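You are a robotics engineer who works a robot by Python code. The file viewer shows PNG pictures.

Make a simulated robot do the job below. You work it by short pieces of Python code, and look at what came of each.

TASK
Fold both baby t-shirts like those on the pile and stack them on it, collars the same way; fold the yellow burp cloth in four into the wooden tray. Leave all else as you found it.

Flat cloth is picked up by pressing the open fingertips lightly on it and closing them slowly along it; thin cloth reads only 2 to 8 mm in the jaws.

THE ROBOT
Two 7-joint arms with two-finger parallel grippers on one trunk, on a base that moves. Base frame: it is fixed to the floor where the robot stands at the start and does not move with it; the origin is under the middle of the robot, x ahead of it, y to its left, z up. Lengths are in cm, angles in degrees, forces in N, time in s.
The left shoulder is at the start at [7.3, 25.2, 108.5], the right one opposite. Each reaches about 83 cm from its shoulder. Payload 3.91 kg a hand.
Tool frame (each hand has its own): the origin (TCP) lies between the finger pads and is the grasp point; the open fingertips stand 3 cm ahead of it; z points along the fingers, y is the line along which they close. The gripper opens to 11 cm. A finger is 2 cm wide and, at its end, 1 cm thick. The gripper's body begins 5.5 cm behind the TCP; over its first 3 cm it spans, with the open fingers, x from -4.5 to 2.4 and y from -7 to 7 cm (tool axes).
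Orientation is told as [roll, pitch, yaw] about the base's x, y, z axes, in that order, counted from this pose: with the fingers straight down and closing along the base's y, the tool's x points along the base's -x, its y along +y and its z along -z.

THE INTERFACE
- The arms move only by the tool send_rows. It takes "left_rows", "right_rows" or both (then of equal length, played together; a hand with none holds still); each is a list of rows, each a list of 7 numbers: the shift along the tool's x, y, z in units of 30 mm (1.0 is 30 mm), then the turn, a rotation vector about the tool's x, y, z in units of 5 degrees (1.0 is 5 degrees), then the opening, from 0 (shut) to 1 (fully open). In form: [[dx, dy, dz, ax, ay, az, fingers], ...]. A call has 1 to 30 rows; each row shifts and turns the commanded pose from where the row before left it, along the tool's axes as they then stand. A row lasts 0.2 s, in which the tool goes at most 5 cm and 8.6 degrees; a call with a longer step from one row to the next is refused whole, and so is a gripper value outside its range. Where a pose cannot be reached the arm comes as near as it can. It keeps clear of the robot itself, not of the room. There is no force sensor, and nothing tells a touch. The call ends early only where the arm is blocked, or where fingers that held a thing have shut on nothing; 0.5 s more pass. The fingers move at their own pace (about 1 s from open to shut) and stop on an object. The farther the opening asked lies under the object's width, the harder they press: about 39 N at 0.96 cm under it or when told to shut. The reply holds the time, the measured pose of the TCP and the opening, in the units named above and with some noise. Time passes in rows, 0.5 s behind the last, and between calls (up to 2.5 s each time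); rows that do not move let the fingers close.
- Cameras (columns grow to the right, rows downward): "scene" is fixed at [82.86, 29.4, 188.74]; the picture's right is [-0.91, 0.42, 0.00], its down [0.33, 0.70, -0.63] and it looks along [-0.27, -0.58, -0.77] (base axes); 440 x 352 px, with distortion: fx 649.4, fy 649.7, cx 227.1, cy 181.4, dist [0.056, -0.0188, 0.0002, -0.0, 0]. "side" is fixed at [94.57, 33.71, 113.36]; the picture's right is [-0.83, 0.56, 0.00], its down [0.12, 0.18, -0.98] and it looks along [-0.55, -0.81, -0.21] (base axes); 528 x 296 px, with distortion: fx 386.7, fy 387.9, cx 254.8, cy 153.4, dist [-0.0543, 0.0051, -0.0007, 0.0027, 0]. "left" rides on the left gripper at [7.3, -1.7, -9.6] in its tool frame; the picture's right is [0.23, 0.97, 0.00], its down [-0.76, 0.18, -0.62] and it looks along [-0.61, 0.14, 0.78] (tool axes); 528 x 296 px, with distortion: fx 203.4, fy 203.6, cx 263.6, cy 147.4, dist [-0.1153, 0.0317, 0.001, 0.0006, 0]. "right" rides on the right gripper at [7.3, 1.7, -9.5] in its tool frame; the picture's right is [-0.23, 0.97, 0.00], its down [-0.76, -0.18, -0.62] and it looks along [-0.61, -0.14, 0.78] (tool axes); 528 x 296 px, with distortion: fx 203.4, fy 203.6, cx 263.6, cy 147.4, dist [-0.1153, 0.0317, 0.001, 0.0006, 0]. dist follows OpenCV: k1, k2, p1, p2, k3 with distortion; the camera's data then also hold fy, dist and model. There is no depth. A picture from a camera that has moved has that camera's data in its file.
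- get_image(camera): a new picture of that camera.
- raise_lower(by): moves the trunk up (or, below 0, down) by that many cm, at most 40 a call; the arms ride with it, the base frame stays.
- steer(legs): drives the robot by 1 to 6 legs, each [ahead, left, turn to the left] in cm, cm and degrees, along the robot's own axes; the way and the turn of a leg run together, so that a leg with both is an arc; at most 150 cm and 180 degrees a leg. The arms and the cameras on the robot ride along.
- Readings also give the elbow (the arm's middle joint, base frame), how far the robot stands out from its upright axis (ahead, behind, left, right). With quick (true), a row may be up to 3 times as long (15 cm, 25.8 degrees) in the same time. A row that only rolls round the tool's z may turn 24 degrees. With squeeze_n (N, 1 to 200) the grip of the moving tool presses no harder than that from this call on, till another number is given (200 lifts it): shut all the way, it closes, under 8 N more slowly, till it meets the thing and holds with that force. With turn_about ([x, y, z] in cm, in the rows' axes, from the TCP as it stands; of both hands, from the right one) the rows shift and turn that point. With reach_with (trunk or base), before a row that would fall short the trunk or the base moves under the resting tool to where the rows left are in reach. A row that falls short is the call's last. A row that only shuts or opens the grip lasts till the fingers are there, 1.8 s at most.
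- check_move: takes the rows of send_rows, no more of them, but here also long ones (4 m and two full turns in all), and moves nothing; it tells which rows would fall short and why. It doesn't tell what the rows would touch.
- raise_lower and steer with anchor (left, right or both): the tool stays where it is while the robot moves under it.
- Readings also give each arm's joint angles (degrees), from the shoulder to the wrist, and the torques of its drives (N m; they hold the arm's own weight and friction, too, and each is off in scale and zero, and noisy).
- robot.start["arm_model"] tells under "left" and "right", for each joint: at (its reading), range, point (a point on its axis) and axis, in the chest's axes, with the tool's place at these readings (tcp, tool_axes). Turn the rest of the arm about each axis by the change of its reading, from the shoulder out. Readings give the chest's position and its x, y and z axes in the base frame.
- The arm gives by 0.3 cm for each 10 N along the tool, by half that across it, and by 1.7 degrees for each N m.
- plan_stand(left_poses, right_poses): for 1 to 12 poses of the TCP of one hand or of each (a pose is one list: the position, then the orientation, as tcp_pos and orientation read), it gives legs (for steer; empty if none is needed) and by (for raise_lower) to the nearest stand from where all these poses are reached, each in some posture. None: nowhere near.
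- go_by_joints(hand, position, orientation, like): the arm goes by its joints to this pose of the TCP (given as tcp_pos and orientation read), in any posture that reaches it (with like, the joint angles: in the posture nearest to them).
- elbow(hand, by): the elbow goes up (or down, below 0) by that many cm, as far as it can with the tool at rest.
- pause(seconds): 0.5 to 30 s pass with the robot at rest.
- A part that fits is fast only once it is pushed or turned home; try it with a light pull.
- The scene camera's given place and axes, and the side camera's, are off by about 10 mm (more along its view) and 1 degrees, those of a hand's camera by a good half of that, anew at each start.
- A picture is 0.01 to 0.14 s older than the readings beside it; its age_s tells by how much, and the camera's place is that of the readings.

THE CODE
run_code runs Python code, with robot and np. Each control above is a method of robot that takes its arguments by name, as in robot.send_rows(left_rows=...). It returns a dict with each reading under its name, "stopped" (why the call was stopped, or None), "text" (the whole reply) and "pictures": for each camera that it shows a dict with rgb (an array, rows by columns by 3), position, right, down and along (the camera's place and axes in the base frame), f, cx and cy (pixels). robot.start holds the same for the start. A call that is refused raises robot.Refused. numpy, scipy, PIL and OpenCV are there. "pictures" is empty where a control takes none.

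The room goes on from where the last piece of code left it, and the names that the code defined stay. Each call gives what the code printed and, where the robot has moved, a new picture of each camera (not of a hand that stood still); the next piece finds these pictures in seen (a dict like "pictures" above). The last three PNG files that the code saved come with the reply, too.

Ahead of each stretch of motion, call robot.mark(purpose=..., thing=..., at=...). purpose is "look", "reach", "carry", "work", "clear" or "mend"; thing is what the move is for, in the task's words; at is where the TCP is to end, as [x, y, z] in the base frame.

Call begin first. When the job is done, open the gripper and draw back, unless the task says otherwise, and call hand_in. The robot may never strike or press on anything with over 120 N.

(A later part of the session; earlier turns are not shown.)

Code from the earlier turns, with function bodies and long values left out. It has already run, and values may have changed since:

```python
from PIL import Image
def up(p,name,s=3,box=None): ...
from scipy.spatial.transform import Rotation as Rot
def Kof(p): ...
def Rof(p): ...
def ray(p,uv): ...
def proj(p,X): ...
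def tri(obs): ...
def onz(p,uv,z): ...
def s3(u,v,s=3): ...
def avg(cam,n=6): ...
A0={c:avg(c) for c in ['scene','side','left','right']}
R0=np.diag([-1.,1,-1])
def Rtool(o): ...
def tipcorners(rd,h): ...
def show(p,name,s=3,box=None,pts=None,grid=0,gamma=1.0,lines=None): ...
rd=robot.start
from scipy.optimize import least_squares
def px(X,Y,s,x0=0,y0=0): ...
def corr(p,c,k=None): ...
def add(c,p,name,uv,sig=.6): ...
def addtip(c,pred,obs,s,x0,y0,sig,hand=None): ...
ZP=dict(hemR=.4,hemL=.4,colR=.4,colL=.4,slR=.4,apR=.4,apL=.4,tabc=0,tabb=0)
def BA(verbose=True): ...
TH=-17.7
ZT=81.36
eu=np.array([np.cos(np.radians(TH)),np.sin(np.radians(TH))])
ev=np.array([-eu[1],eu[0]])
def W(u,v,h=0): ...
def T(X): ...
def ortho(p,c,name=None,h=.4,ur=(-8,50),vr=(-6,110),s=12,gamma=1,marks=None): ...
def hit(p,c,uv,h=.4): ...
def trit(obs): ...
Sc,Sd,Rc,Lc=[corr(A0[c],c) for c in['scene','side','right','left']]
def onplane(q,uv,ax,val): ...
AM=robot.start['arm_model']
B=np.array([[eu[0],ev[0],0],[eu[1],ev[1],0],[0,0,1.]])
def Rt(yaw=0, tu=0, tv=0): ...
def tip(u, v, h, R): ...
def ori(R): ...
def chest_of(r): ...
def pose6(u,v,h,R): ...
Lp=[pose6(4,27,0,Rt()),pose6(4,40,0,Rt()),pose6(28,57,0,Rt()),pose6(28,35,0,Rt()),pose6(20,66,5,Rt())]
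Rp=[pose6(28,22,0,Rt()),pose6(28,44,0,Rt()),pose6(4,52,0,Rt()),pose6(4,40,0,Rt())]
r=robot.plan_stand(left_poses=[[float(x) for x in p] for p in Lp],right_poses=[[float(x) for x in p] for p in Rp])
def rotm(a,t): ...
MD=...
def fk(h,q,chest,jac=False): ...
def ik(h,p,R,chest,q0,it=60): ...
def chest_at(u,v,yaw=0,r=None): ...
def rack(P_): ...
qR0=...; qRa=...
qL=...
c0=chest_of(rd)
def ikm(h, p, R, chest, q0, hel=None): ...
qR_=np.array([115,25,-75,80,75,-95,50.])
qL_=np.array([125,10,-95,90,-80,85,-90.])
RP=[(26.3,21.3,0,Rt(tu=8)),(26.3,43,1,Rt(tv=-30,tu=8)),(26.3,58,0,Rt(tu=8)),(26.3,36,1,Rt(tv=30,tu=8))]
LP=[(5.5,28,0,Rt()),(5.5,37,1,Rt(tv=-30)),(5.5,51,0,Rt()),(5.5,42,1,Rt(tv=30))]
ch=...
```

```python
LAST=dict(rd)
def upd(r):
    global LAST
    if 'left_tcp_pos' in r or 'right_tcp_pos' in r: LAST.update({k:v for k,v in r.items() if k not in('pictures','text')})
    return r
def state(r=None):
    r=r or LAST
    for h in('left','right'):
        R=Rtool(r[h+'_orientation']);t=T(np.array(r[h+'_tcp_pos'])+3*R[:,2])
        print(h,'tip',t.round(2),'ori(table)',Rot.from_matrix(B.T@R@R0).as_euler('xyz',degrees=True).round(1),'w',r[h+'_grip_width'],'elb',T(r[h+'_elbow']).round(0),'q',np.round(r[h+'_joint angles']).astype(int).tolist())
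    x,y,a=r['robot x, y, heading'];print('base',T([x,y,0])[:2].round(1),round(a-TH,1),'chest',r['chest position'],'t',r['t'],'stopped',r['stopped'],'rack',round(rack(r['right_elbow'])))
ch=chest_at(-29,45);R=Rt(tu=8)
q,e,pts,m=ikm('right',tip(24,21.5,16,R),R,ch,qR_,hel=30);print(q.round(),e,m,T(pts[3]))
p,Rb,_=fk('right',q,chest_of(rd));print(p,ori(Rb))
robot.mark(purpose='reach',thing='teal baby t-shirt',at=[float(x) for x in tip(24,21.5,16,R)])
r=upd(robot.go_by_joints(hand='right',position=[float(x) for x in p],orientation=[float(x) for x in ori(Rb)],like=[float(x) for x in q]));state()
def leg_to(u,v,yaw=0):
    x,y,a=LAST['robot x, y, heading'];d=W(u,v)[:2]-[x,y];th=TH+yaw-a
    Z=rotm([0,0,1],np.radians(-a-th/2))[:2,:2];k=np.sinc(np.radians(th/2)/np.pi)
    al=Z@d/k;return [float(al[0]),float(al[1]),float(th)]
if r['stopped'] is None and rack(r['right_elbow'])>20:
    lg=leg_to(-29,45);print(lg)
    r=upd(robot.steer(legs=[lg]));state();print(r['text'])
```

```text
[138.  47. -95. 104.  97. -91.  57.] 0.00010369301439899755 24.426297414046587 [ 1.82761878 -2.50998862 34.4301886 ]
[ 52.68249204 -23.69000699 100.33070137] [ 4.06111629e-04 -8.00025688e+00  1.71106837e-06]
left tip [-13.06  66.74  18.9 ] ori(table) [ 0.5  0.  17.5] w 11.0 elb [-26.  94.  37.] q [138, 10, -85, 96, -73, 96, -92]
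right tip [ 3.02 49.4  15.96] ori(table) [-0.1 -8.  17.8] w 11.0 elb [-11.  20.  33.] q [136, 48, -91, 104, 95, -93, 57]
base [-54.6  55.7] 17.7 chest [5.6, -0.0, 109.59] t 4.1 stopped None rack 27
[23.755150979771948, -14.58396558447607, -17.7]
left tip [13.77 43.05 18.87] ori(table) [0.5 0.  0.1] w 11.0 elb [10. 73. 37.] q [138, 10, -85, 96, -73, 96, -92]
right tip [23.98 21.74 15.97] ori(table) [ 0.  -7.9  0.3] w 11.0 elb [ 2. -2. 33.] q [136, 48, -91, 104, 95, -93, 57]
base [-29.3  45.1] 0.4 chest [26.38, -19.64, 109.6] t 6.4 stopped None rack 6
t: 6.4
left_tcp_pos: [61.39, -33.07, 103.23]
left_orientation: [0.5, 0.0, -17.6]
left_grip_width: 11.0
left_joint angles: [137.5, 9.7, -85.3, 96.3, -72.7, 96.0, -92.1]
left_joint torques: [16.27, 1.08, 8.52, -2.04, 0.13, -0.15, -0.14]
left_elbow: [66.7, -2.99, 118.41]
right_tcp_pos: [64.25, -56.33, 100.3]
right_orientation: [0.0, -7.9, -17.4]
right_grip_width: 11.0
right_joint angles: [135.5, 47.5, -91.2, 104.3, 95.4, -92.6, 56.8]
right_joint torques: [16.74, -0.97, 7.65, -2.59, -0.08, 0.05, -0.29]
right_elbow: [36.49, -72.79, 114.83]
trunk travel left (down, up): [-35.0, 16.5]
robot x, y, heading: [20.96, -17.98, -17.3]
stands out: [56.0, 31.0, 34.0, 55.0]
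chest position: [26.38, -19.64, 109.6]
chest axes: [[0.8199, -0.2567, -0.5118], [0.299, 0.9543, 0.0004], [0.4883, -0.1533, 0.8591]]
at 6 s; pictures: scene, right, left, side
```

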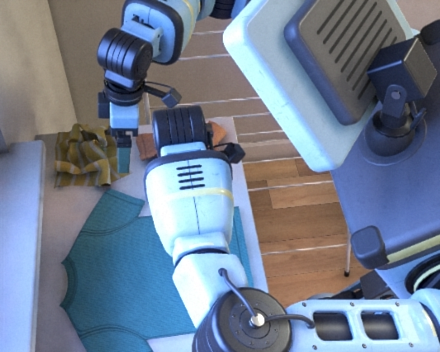

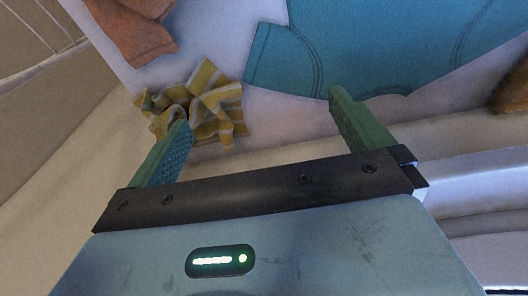

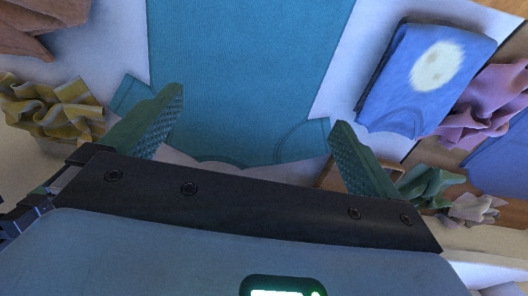

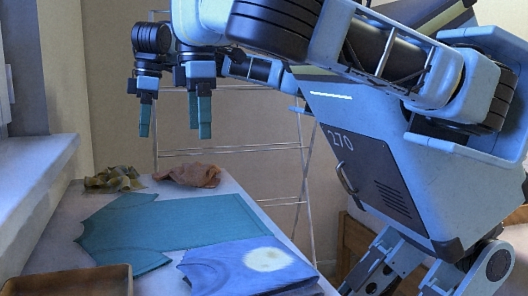

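```python
A1={c:avg(c) for c in ['scene','side','left','right']};RD1=dict(LAST)
a=show(A0['side'],None,3,(130,0,370,296));b=show(A1['side'],None,3,(130,0,370,296))
Image.fromarray(np.hstack([a,b])).save('a.png')
show(A1['left'],'b.png',3,None,None,20,gamma=.75);show(A1['right'],'c.png',3,None,None,20,gamma=.75)
```

```text
at 6 s; pictures: a.png, b.png, c.png
```

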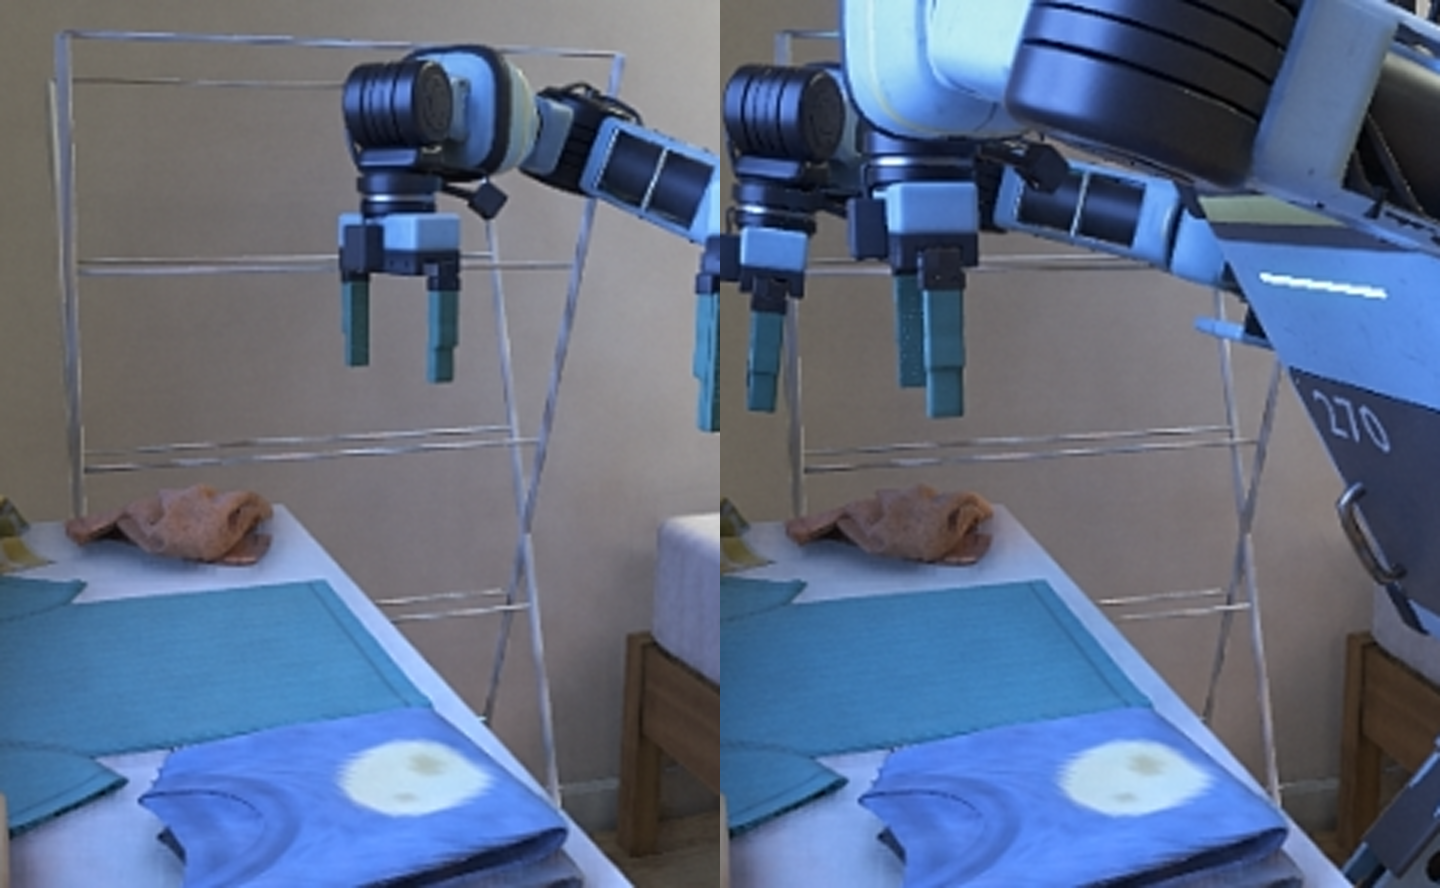

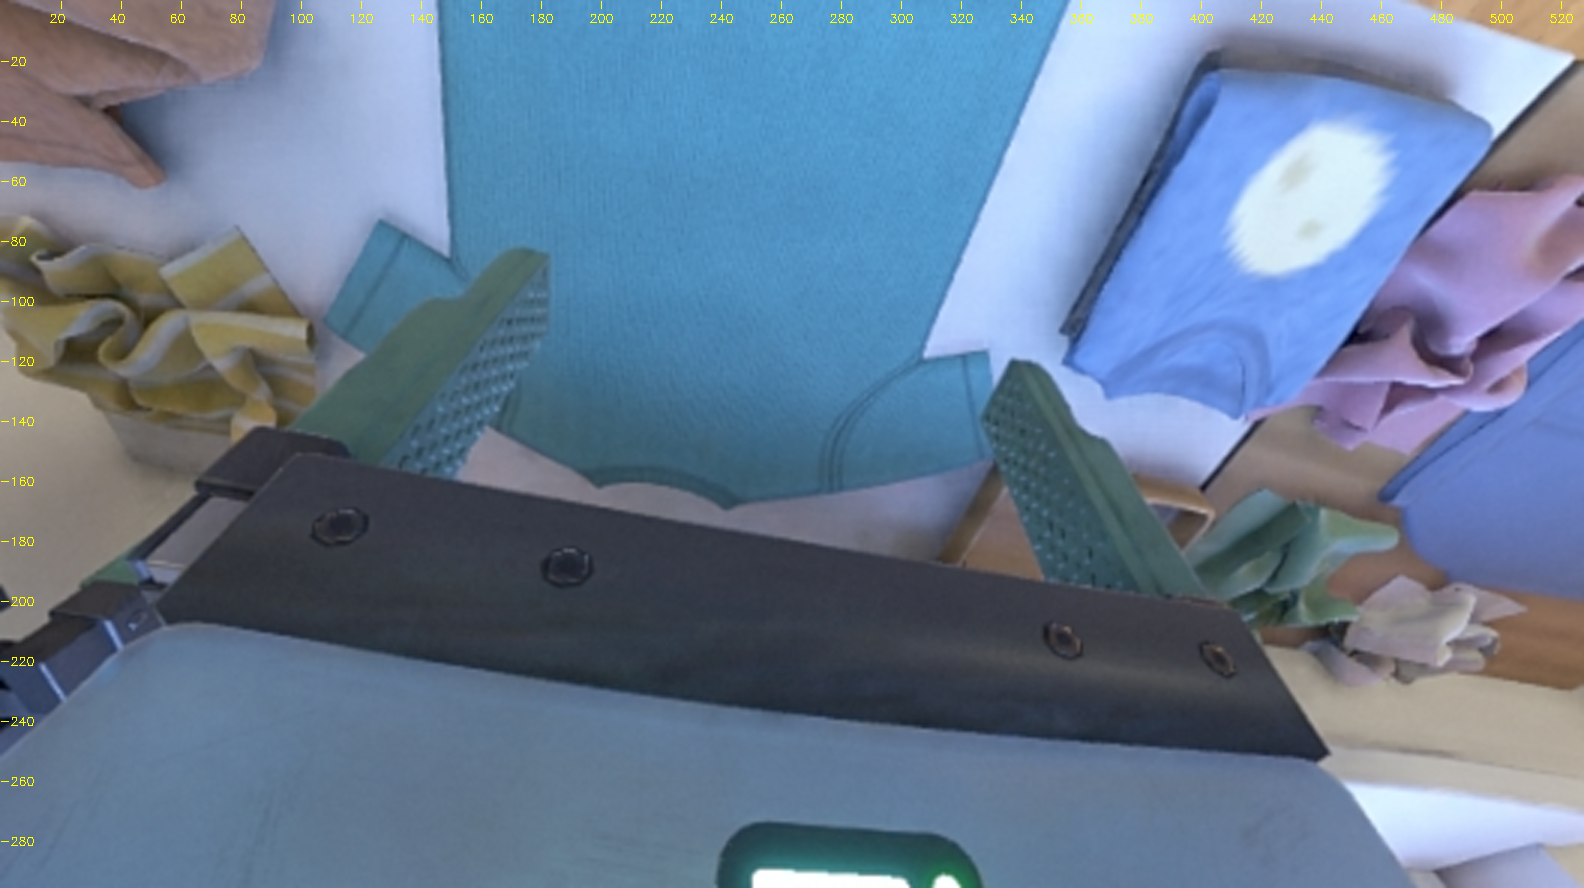

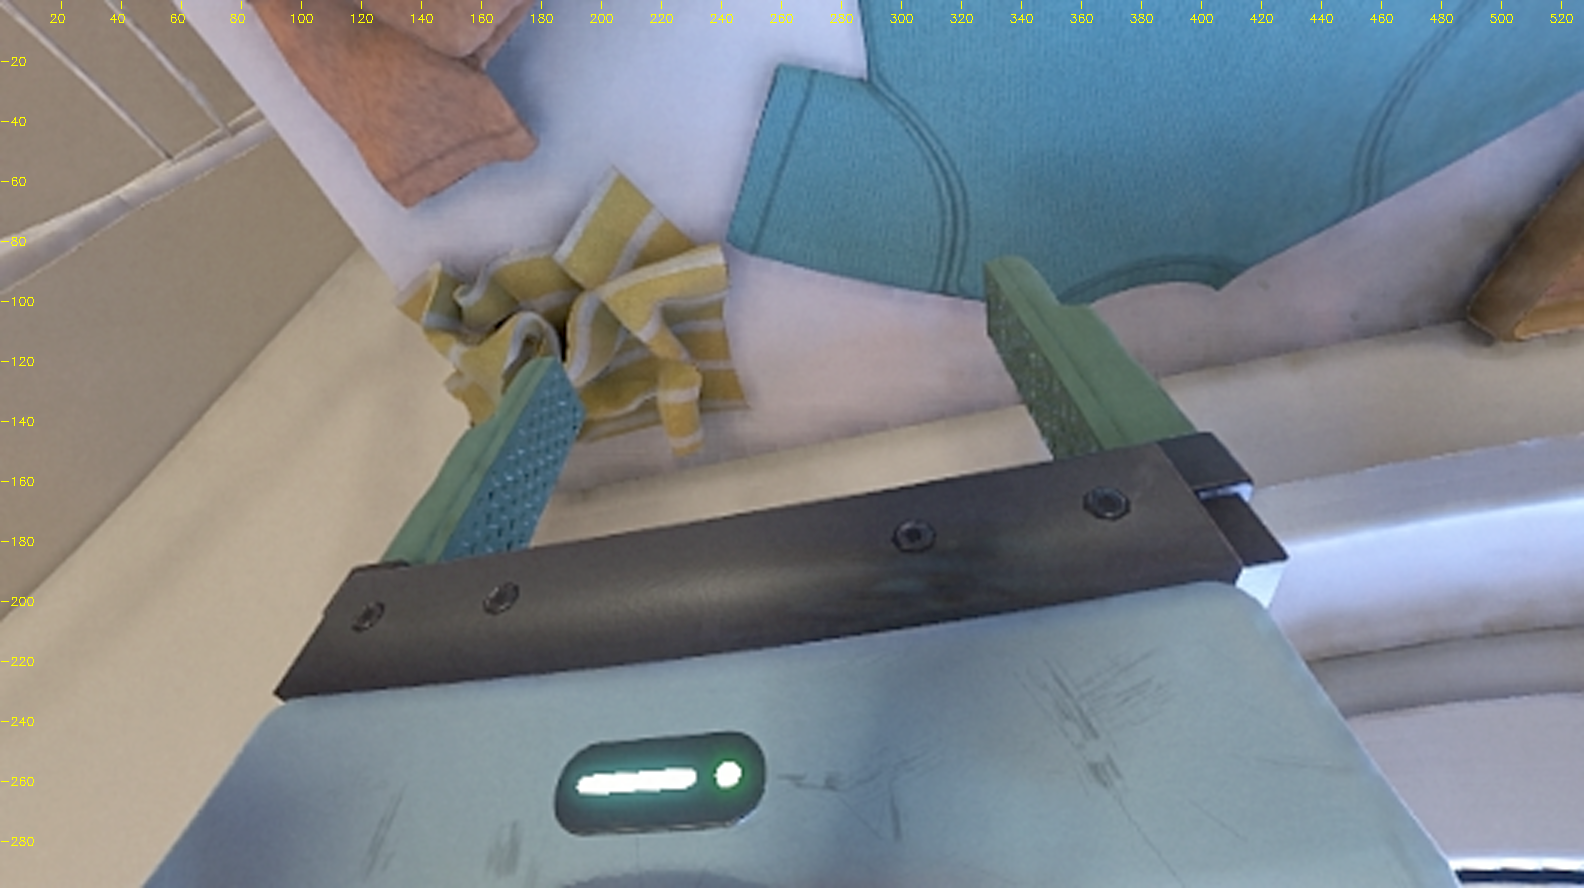

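```python
for n,xy in dict(slR=(381,220),apR=(451,258),slRt=(324,320),colR=(598,488),colL=(729,509),apL=(922,358),slL=(988,350),y1=(239,227),moon=(1295,172),tabl=(1577,58)).items(): add('left',A1['left'],n,px(*xy,3),.8)
for n,xy in dict(slR=(778,65),apR=(868,82),slRt=(727,243),colL=(1219,291),y1=(616,167),y2=(749,407)).items(): add('right',A1['right'],n,px(*xy,3),.8)
add('left',A0['left'],'tabl',px(1110,398,4,0,40),1.2); add('side',A0['side'],'slL',px(865,577,5,0,145))
ZP.update(slRt=.4,slL=.4,tabl=0)
X,zt=BA(False)
for n in X: print(n,T(X[n]).round(1))
ortho(A1['left'],'left','a.png',h=3.8,vr=(50,110),ur=(-5,45),s=16,gamma=.8)
ortho(A1['right'],'right','b.png',h=.4,vr=(-5,70),ur=(10,48),s=16,gamma=.8)
show(A1['left'],'c.png',7,(340,0,528,190),None,20,gamma=.8)
```

```text
scene [-0.57 -0.64  1.8   0.45  0.22  0.22]
side [ 0.16  0.68  1.19 -0.25  0.18 -0.03]
left [ 0.13  0.4  -0.    0.02  0.69 -0.99]
right [ 0.89  0.48 -0.93 -0.34 -0.67  0.58]
zt 81.27 +- 0.13
apL [22.7 53.7  0.3]
apR [23.1 26.4  0.3]
colL [38.2 44.7  0.2]
colR [38.3 35.5  0.3]
hemL [ 2.4 53.1  0.3]
hemR [ 2.4 26.3  0.3]
moon [ 7.  65.8  3.8]
slL [21.2 57.2  0.4]
slR [21.5 22.8  0.5]
slRt [28.8 18.3  0.3]
tabb [45.3 -0.  -0.1]
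tabc [ 0.1 -0.1 -0.1]
tabl [-0.5 78.  -0.1]
y1 [23.9 14.4  0.2]
y2 [40.4 16.1  0. ]
at 6 s; pictures: a.png, b.png, c.png
```

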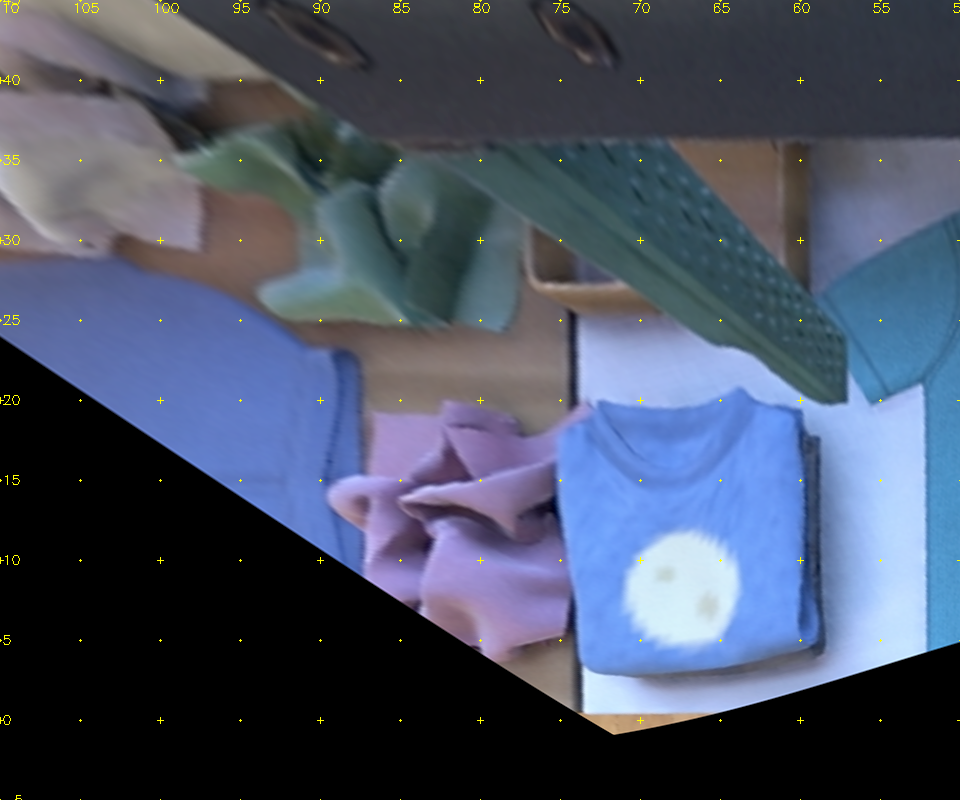

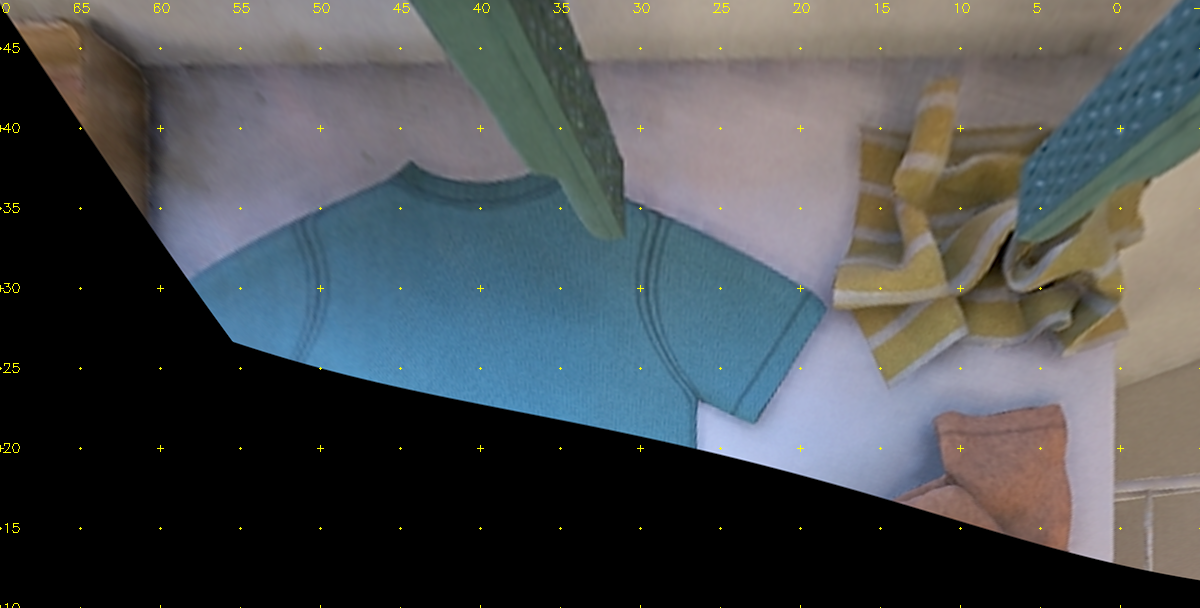

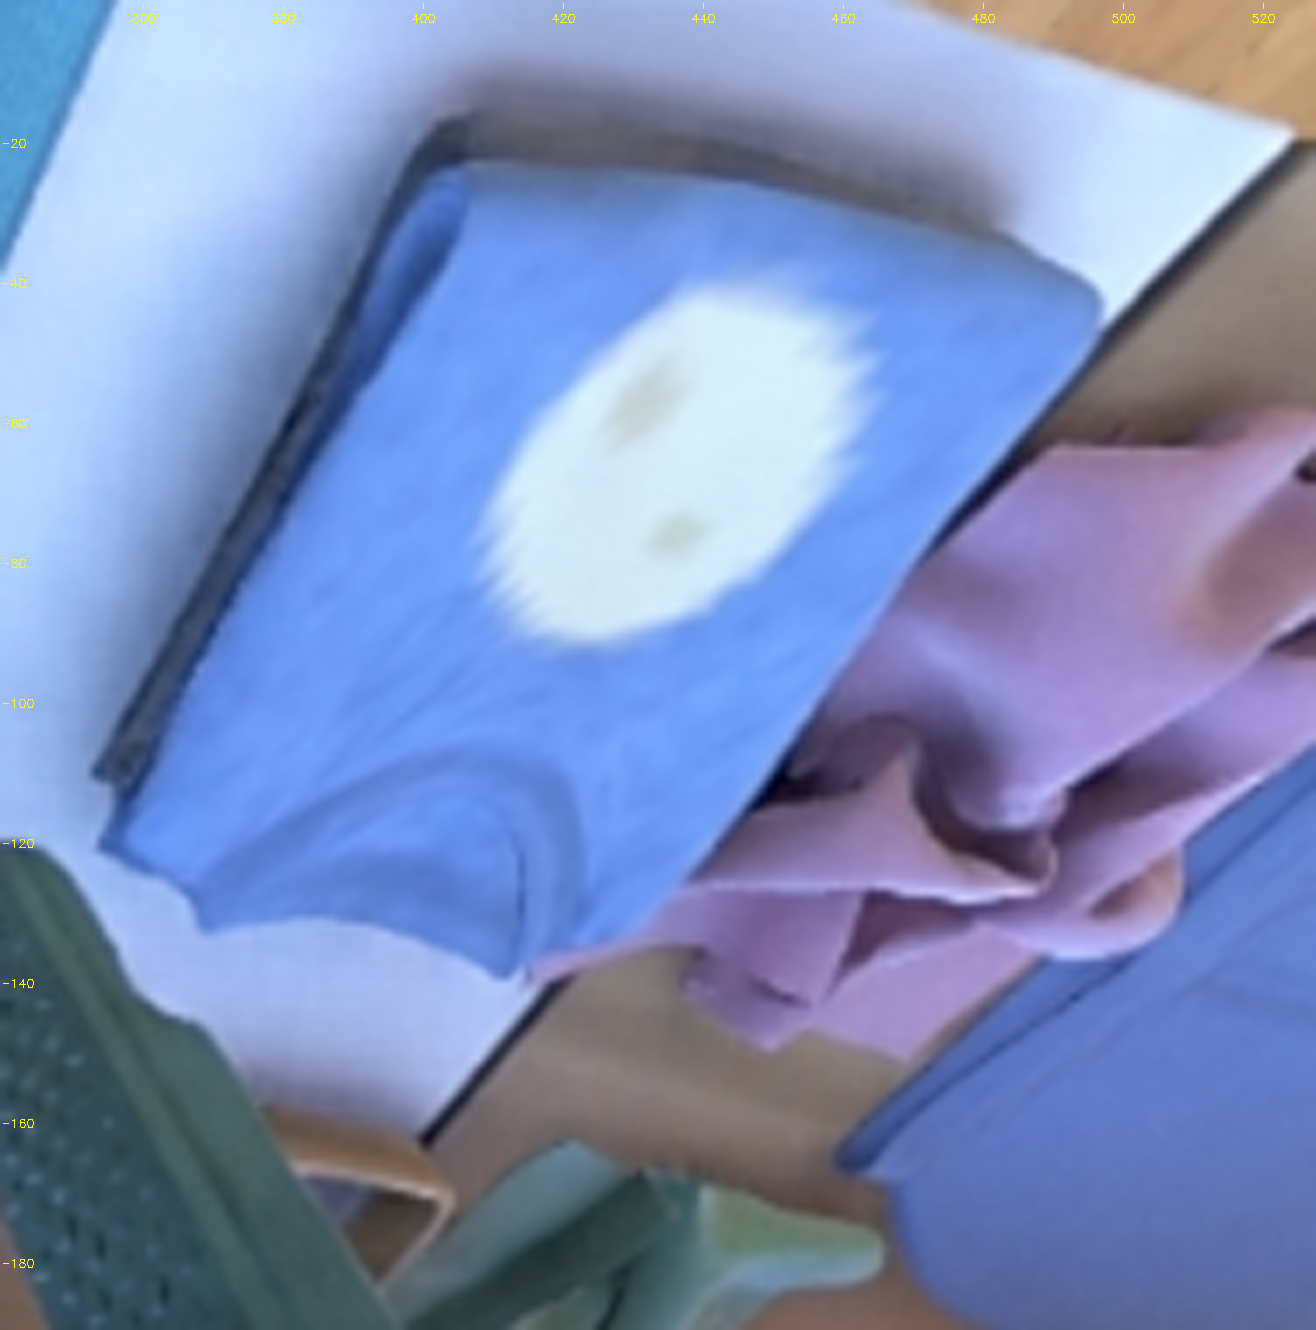

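```python
from scipy.spatial.transform import Slerp
from scipy.interpolate import PchipInterpolator
ZT=81.27
CMD={}
def sync(*hs):
    for h in hs or('left','right'):
        w=CMD[h][2] if h in CMD else LAST[h+'_grip_width']
        CMD[h]=(np.array(LAST[h+'_tcp_pos'],float),Rtool(LAST[h+'_orientation']),w)
sync()
def cur(h):
    p,R,w=CMD[h];return (T(p+3*R[:,2]),R,w)
def mkrows(h,seq):
    p,R,w=CMD[h];rows=[]
    for t,Rn,wn in seq:
        pn=tip(*t,Rn);d=R.T@(pn-p)/3;a=np.degrees(Rot.from_matrix(R.T@Rn).as_rotvec())/5
        rows.append([float(x) for x in(*d,*a,min(1,max(0,wn/11)))]);p,R=pn,Rn
    return rows
def path(h,wps,n,ease=True,start=None,ts=None):
    # wps: [(xyz_table,R,w)], smooth through the waypoints in n rows
    wps=[start or cur(h)]+list(wps);Ps=np.array([np.array(w[0],float) for w in wps]);Rs=Rot.from_matrix([w[1] for w in wps]);ws=np.array([w[2] for w in wps],float)
    if ts is None:
        d=np.linalg.norm(np.diff(Ps,axis=0),axis=1);a=np.degrees((Rs[:-1].inv()*Rs[1:]).magnitude())
        ts=np.r_[0,np.cumsum(np.maximum(np.maximum(d,a*.5),.3))]
    ts=np.array(ts,float)/ts[-1];s=np.arange(1,n+1)/n
    if ease: s=.5*s+.5*(3*s*s-2*s**3)
    s=np.clip(s,0,1);Pp=PchipInterpolator(ts,Ps)(s);Rr_=Slerp(ts,Rs)(s).as_matrix();ww=np.interp(s,ts,ws)
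    return [(Pp[i],Rr_[i],ww[i]) for i in range(n)]
def stepmax(h,seq):
    r=np.array(mkrows(h,seq));return round(3*np.linalg.norm(r[:,:3],axis=1).max(),1),round(5*np.linalg.norm(r[:,3:6],axis=1).max(),1)
def check(L=None,R=None):
    kw={}
    for h,s in(('left',L),('right',R)):
        if s: kw[h+'_rows']=mkrows(h,s);print(h,len(s),'step',stepmax(h,s))
    n=len(list(kw.values())[0])
    if n>30:
        k=int(np.ceil(n/30));kw={h+'_rows':mkrows(h,s[::-1][::k][::-1]) for h,s in(('left',L),('right',R)) if s}
    t=robot.check_move(**kw)['text'];print('check:',t);return 'fall short: row' not in t
def play(L=None,R=None,quiet=False,**k):
    n=len(L or R);r=None
    for i in range(0,n,30):
        kw=dict(k)
        for h,s in(('left',L),('right',R)):
            if s: kw[h+'_rows']=mkrows(h,s[i:i+30])
        r=upd(robot.send_rows(**kw))
        for h,s in(('left',L),('right',R)):
            if s: t,Rn,w=s[i:i+30][-1];CMD[h]=(tip(*t,Rn),Rn,w)
        if r['stopped']:
            print('STOPPED',r['stopped']);sync();break
    if not quiet:
        state();print('err',{h:(B.T@(np.array(LAST[h+'_tcp_pos'])-CMD[h][0])).round(2).tolist() for h in CMD})
    return r
def mark(p,th,t,R=None): robot.mark(purpose=p,thing=th,at=[round(float(x),1) for x in tip(*t,Rt() if R is None else R)])
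RR8=Rt(tu=8)
Rs=path('right',[((26,22,1.8),RR8,4.0)],10)
Ls=path('left',[((7,31,7),Rt(),4.5),((5.5,28,1.8),Rt(),3.6)],10)
if check(Ls,Rs):
    mark('reach','teal baby t-shirt',(26,22,0),RR8);r=play(Ls,Rs);print(r['left_joint torques'],r['right_joint torques'])
```

```text
left 10 step (np.float64(3.0), np.float64(0.1))
right 10 step (np.float64(1.8), np.float64(0.0))
check: every row is in reach
left tip [ 5.46 28.02  1.86] ori(table) [-0.2  0.   0.1] w 3.57 elb [ 9. 59. 25.] q [116, -16, -92, 87, -94, 88, -78]
right tip [25.94 21.97  1.82] ori(table) [ 0.1 -8.1 -0. ] w 4.0 elb [ 4. -2. 27.] q [122, 46, -98, 102, 83, -78, 58]
base [-29.3  45.1] 0.4 chest [26.39, -19.63, 109.52] t 9.2 stopped None rack 9
err {'left': [-0.04, 0.03, 0.06], 'right': [-0.06, -0.03, 0.02]}
[15.02, -0.96, 9.15, 1.07, 0.16, -0.2, -0.11] [17.83, 1.03, 7.89, -0.75, -0.05, -0.01, -0.26]
at 9 s; pictures: scene, right, left, side
```

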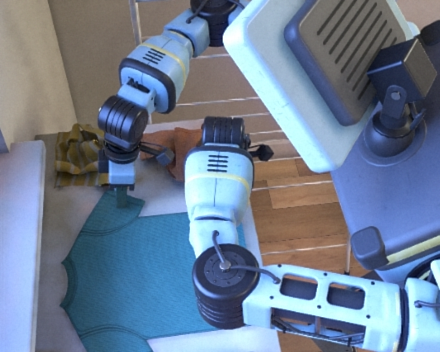

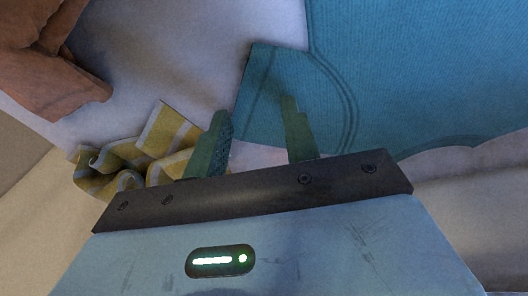

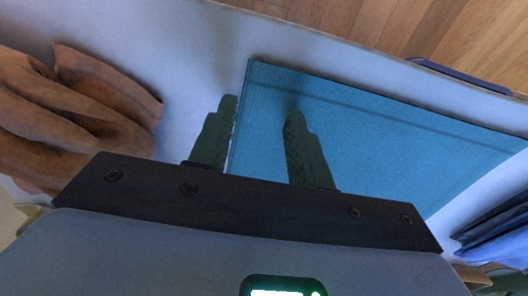

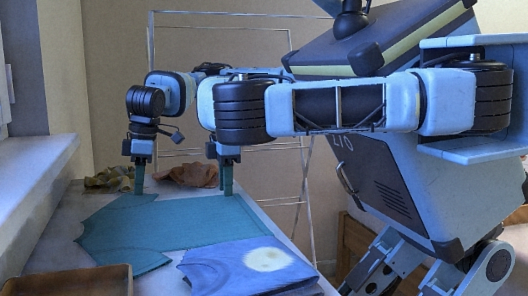

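```python
A2={c:avg(c,4) for c in ['side','left','right']};RD2=dict(LAST)
def foot(h,hh=.3):
    out=[];tc=tipcorners(LAST,h)
    for idx in([0,1,3,2,0],[4,5,7,6,4]):
        L=tc[idx].copy();out.append(L.copy());L[:,2]=ZT+hh;out.append(L)
    return out
known=[W(*T(X[n])[:2],.3) for n in('hemR','hemL','slR','slRt','apR')]
a=show(corr(A2['left'],'left'),None,5,(180,30,380,200),known,20,.6,foot('left'));b=show(corr(A2['right'],'right'),None,5,(180,30,380,200),known,20,.6,foot('right'))
Image.fromarray(a).save('a.png');Image.fromarray(b).save('b.png')
show(corr(A2['side'],'side'),'c.png',8,(110,160,260,220),None,10,.7,foot('left')[::2]+foot('right')[::2])
```

```text
at 9 s; pictures: a.png, b.png, c.png
```

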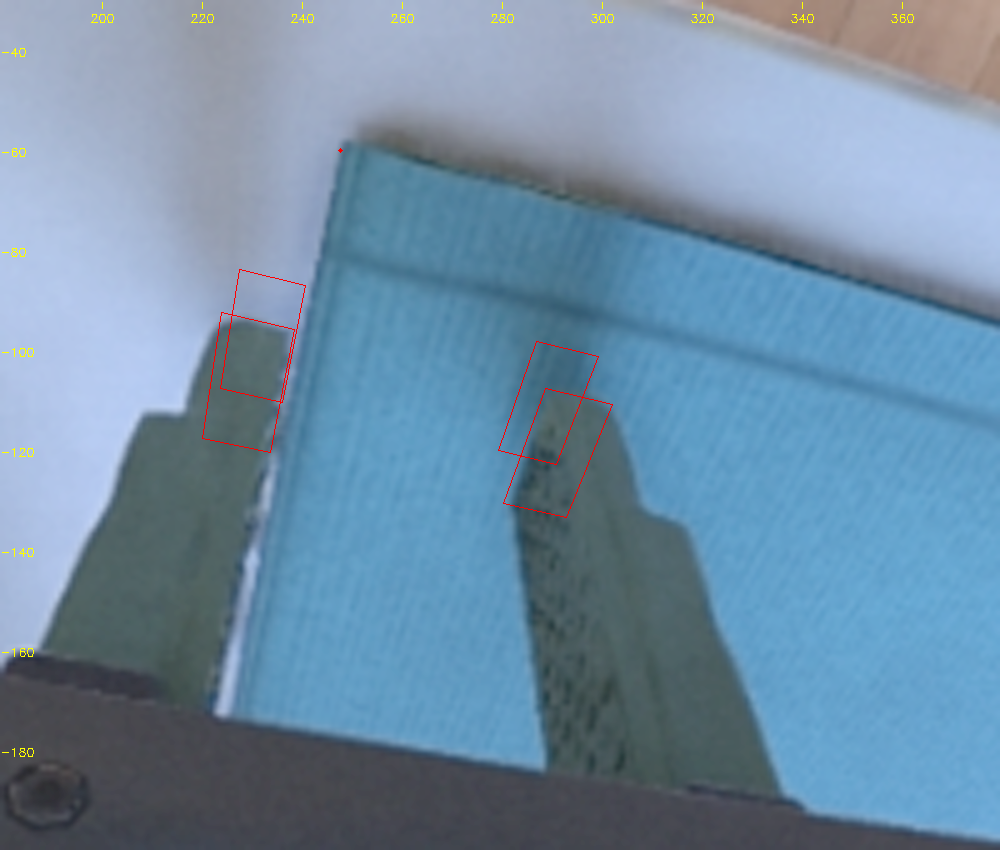

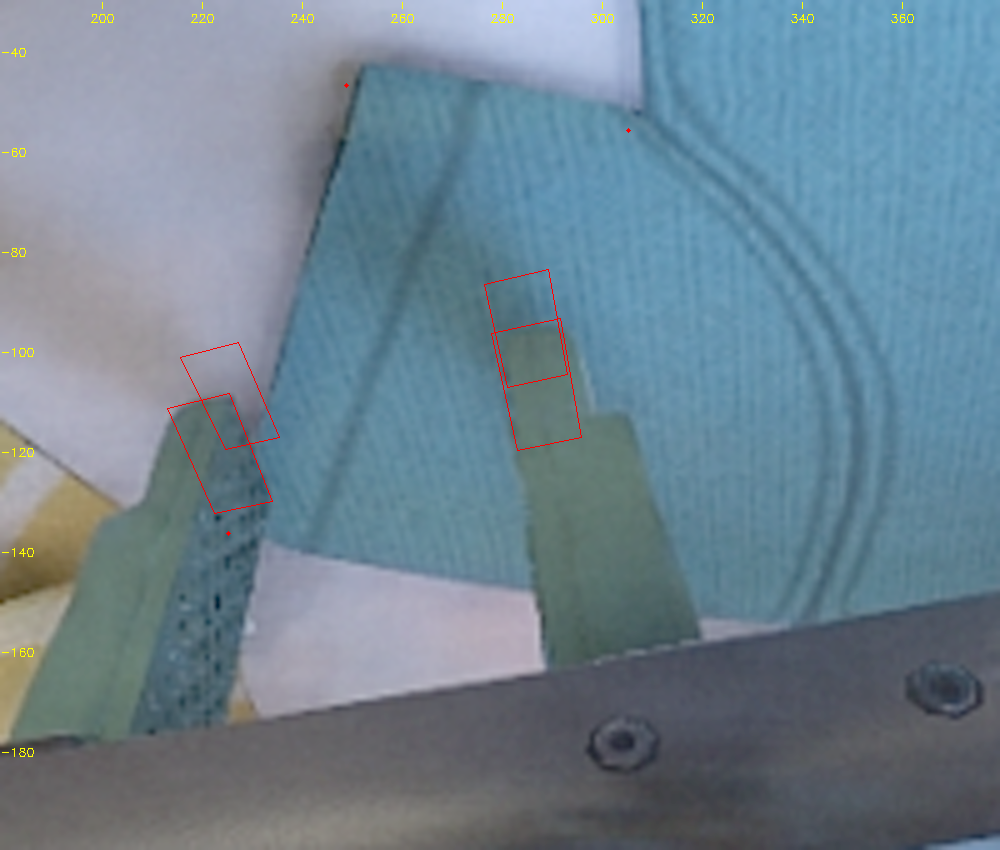

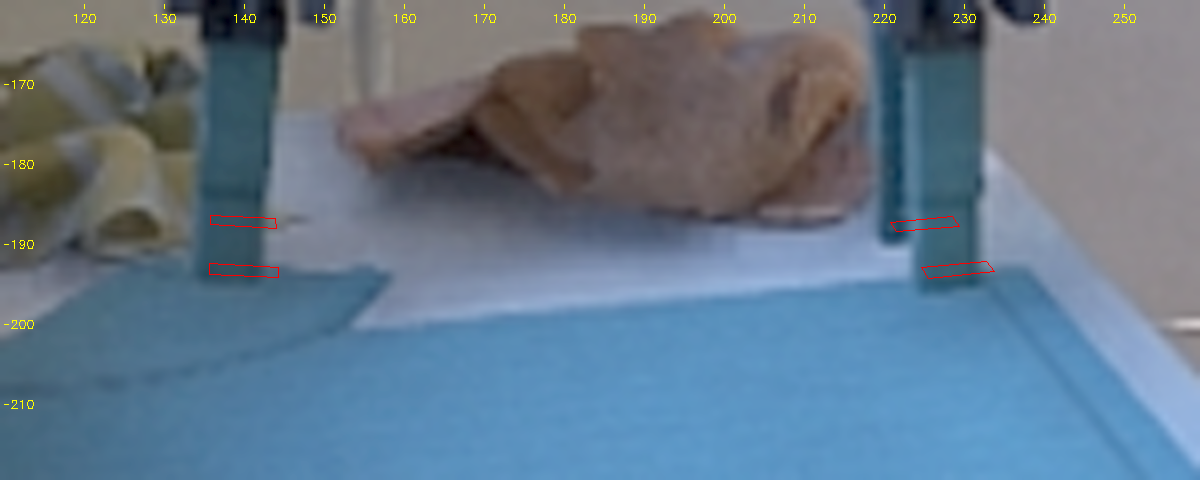

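```python
def force(h,r,r0):
    p,R,pts,J=fk(h,r[h+'_joint angles'],chest_of(r),True)
    dt=np.array(r[h+'_joint torques'])-np.array(r0[h+'_joint torques'])
    F=np.linalg.lstsq(J[:3].T/100,dt,rcond=None)[0]
    return (-B.T@F).round(1)
r0=dict(LAST)
for hh,n in((.6,3),(.25,1)):
    r=play(path('left',[((5.5,28.2,hh),Rt(),3.6)],n),path('right',[((26,22.2,hh),RR8,4.0)],n))
    print(hh,force('left',r,r0),force('right',r,r0),r['left_joint torques'],r['right_joint torques'])
```

```text
left tip [ 5.45 28.18  0.83] ori(table) [-0.2  0.   0.1] w 3.56 elb [ 9. 59. 24.] q [116, -15, -93, 87, -95, 88, -78]
right tip [25.94 22.2   0.73] ori(table) [ 0.1 -8.1 -0. ] w 4.0 elb [ 4. -2. 27.] q [121, 46, -98, 102, 82, -78, 58]
base [-29.3  45.1] 0.4 chest [26.35, -19.63, 109.53] t 10.3 stopped None rack 9
err {'left': [-0.05, -0.01, 0.23], 'right': [-0.06, -0.01, 0.13]}
0.6 [-0.3  2.6  7. ] [ 0.5 -0.9  2.8] [12.85, -1.44, 7.58, 0.28, 0.18, -0.14, -0.11] [16.18, 0.74, 7.21, -0.34, 0.1, 0.12, -0.28]
left tip [ 5.45 28.19  0.81] ori(table) [-0.  -0.2 -0. ] w 3.56 elb [ 9. 59. 24.] q [116, -16, -93, 87, -95, 88, -78]
right tip [25.97 22.22  0.69] ori(table) [ 0.3 -8.2 -0. ] w 3.99 elb [ 4. -2. 27.] q [121, 46, -98, 102, 82, -77, 58]
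base [-29.3  45.1] 0.4 chest [26.29, -19.57, 109.51] t 10.8 stopped None rack 9
err {'left': [-0.06, -0.01, 0.56], 'right': [-0.04, 0.01, 0.44]}
0.25 [ 0.4  2.7 13.2] [-1.1 -2.5 10.7] [11.35, -1.69, 5.25, 0.39, 0.38, -0.31, -0.08] [12.58, 0.05, 5.29, -0.31, -0.01, 0.3, -0.24]
at 11 s; pictures: scene, right, left, side
```

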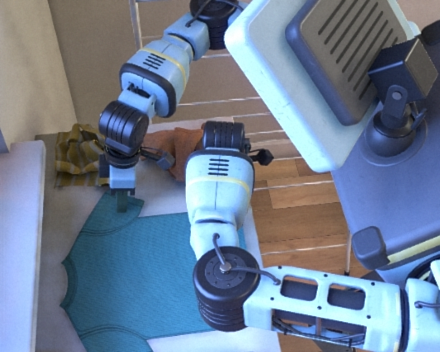

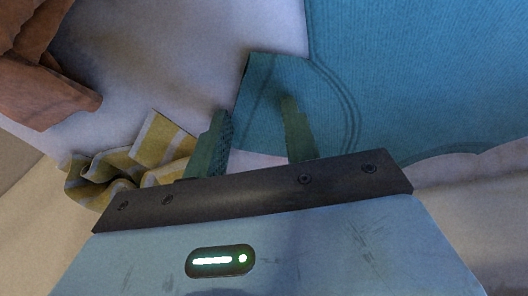

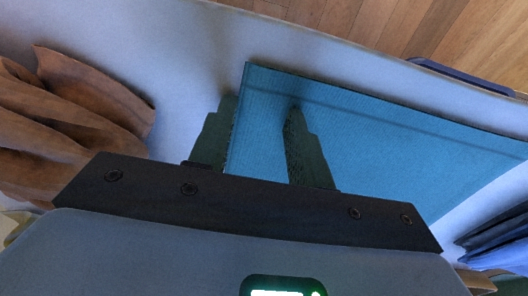

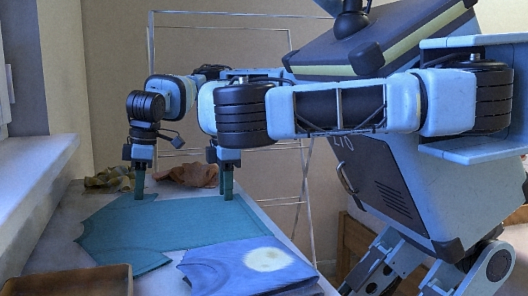

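```python
mark('reach','teal baby t-shirt',(26,23.8,.5),RR8)
Ls=path('left',[((5.5,28.2,.58),Rt(),3.6)],1)+path('left',[((5.5,29.6,.58),Rt(),0)],7,False,((5.5,28.2,.58),Rt(),3.6))
Rs=path('right',[((26,22.2,.48),RR8,4.)],1)+path('right',[((26,23.8,.48),RR8,0)],7,False,((26,22.2,.48),RR8,4.))
r=play(Ls+Ls[-1:],Rs+Rs[-1:])
def look(*cs,n=2): return {c:avg(c,n) for c in cs}
def handviews(A,name='a.png',box=(150,0,400,190),s=3):
    Image.fromarray(np.hstack([show(A[c],None,s,box,gamma=.6) for c in('left','right') if c in A])).save(name)
A=look('left','right','side');handviews(A);show(A['side'],'b.png',6,(70,150,290,260),gamma=.7);
```

```text
left tip [ 5.47 29.51  0.84] ori(table) [-0.2 -0.3  0.1] w 0.29 elb [10. 60. 24.] q [116, -13, -93, 90, -95, 88, -76]
right tip [25.95 23.82  0.73] ori(table) [ 0.  -8.2 -0. ] w 0.34 elb [ 5. -1. 27.] q [120, 44, -98, 102, 81, -78, 60]
base [-29.3  45.1] 0.4 chest [26.37, -19.62, 109.52] t 12.7 stopped None rack 10
err {'left': [-0.05, -0.07, 0.26], 'right': [-0.06, 0.02, 0.25]}
at 13 s; pictures: scene, right, left, side, a.png, b.png
```

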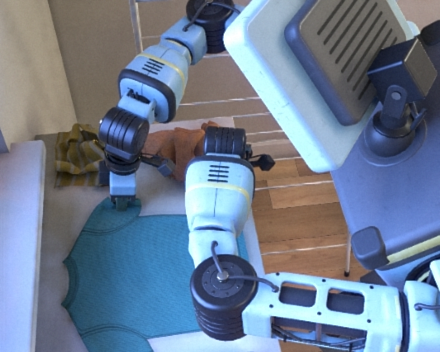

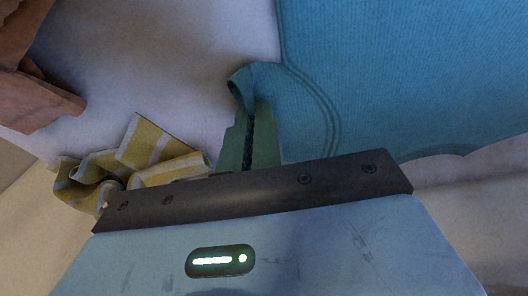

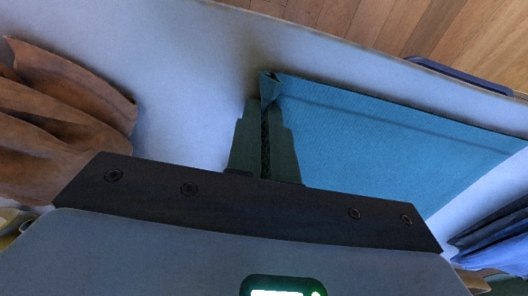

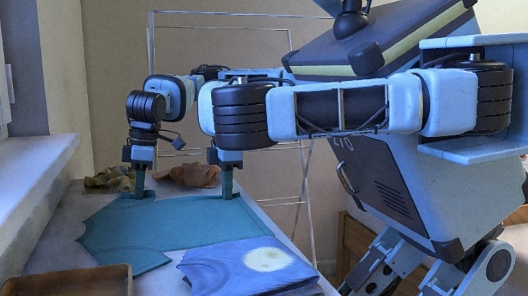

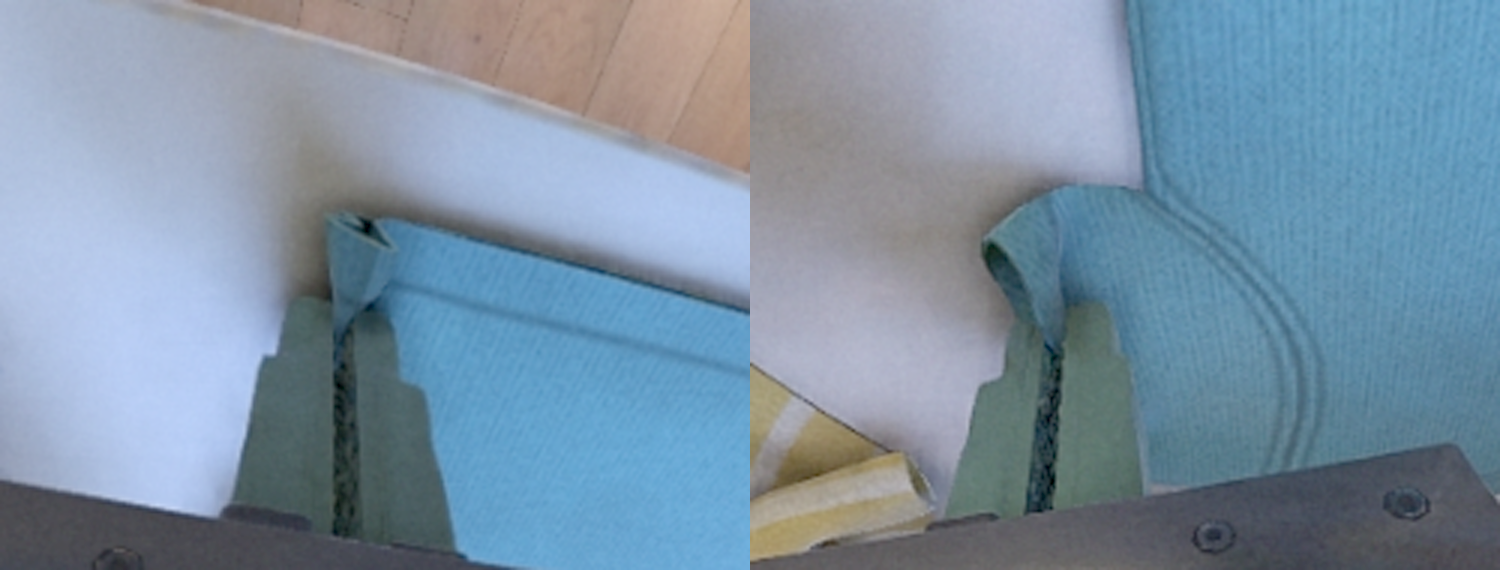

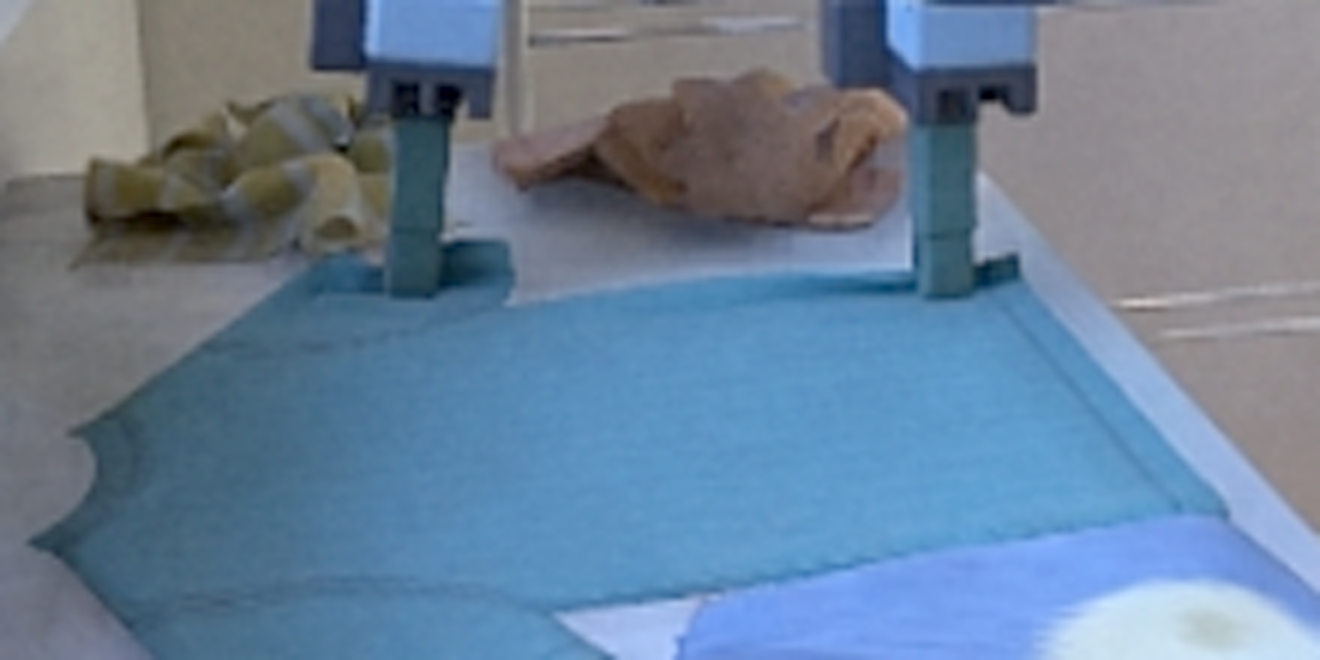

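```python
def arc(h,vm,n,h0=.8,hend=2.2,tilt=30,tu=0,k=.9,uend=None,yaw=0,vend=None):
    (u,v0,_),R,w=cur(h);d=vm-v0;sg=np.sign(d);out=[]
    if vend is not None: d=(vend-v0)/2;vm=v0+d
    for s in np.arange(1,n+1)/n:
        s=.6*s+.4*(3*s*s-2*s**3);a=np.pi*s
        hh=h0+(k*abs(d)+.3-(hend-h0)*.3)*np.sin(a)+(hend-h0)*s
        out.append((np.array([u if uend is None else u+(uend-u)*(1-np.cos(a))/2,vm-d*np.cos(a),hh]),Rt(yaw=yaw,tu=tu,tv=-sg*tilt*s),w))
    return out
Ls=arc('left',32.9,14,hend=2.2,k=.95);Rs=arc('right',32.9,14,hend=2.2,tu=8,k=.85)
print([x[0].round(1).tolist() for x in Ls]);print([x[0].round(1).tolist() for x in Rs])
if check(Ls,Rs):
    mark('work','teal baby t-shirt',Rs[-1][0],Rs[-1][1]);r=play(Ls,Rs)
    A=look('left','right','side');handviews(A,box=(130,0,420,190));show(A['side'],'b.png',6,(70,150,290,280),gamma=.7)
```

```text
[[5.5, 29.6, 1.3], [5.5, 29.8, 2.0], [5.5, 30.1, 2.6], [5.5, 30.6, 3.3], [5.5, 31.2, 3.9], [5.5, 32.0, 4.3], [5.5, 32.9, 4.5], [5.5, 33.8, 4.5], [5.5, 34.6, 4.3], [5.5, 35.2, 4.0], [5.5, 35.7, 3.5], [5.5, 36.0, 3.1], [5.5, 36.2, 2.6], [5.5, 36.2, 2.2]]
[[26.0, 23.9, 2.0], [26.0, 24.3, 3.5], [26.0, 25.2, 5.0], [26.0, 26.5, 6.5], [26.0, 28.3, 7.8], [26.0, 30.5, 8.7], [26.0, 32.9, 9.1], [26.0, 35.3, 9.0], [26.0, 37.5, 8.3], [26.0, 39.3, 7.2], [26.0, 40.6, 5.9], [26.0, 41.5, 4.6], [26.0, 41.9, 3.3], [26.0, 42.0, 2.2]]
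left 14 step (np.float64(1.0), np.float64(2.6))
right 14 step (np.float64(2.6), np.float64(2.6))
check: every row is in reach
left tip [ 5.45 36.19  2.2 ] ori(table) [-30.1   0.1   0. ] w 0.28 elb [ 9. 78. 19.] q [106, 18, -88, 122, -110, 66, -76]
right tip [26.02 42.02  2.23] ori(table) [-30.2  -7.7   1.9] w 0.32 elb [11. 25. 28.] q [124, -4, -106, 69, 82, -102, 73]
base [-29.3  45.1] 0.4 chest [26.41, -19.63, 109.52] t 15.9 stopped None rack 34
err {'left': [-0.04, -0.01, 0.0], 'right': [0.02, 0.02, 0.03]}
at 16 s; pictures: scene, right, left, side, a.png, b.png
```

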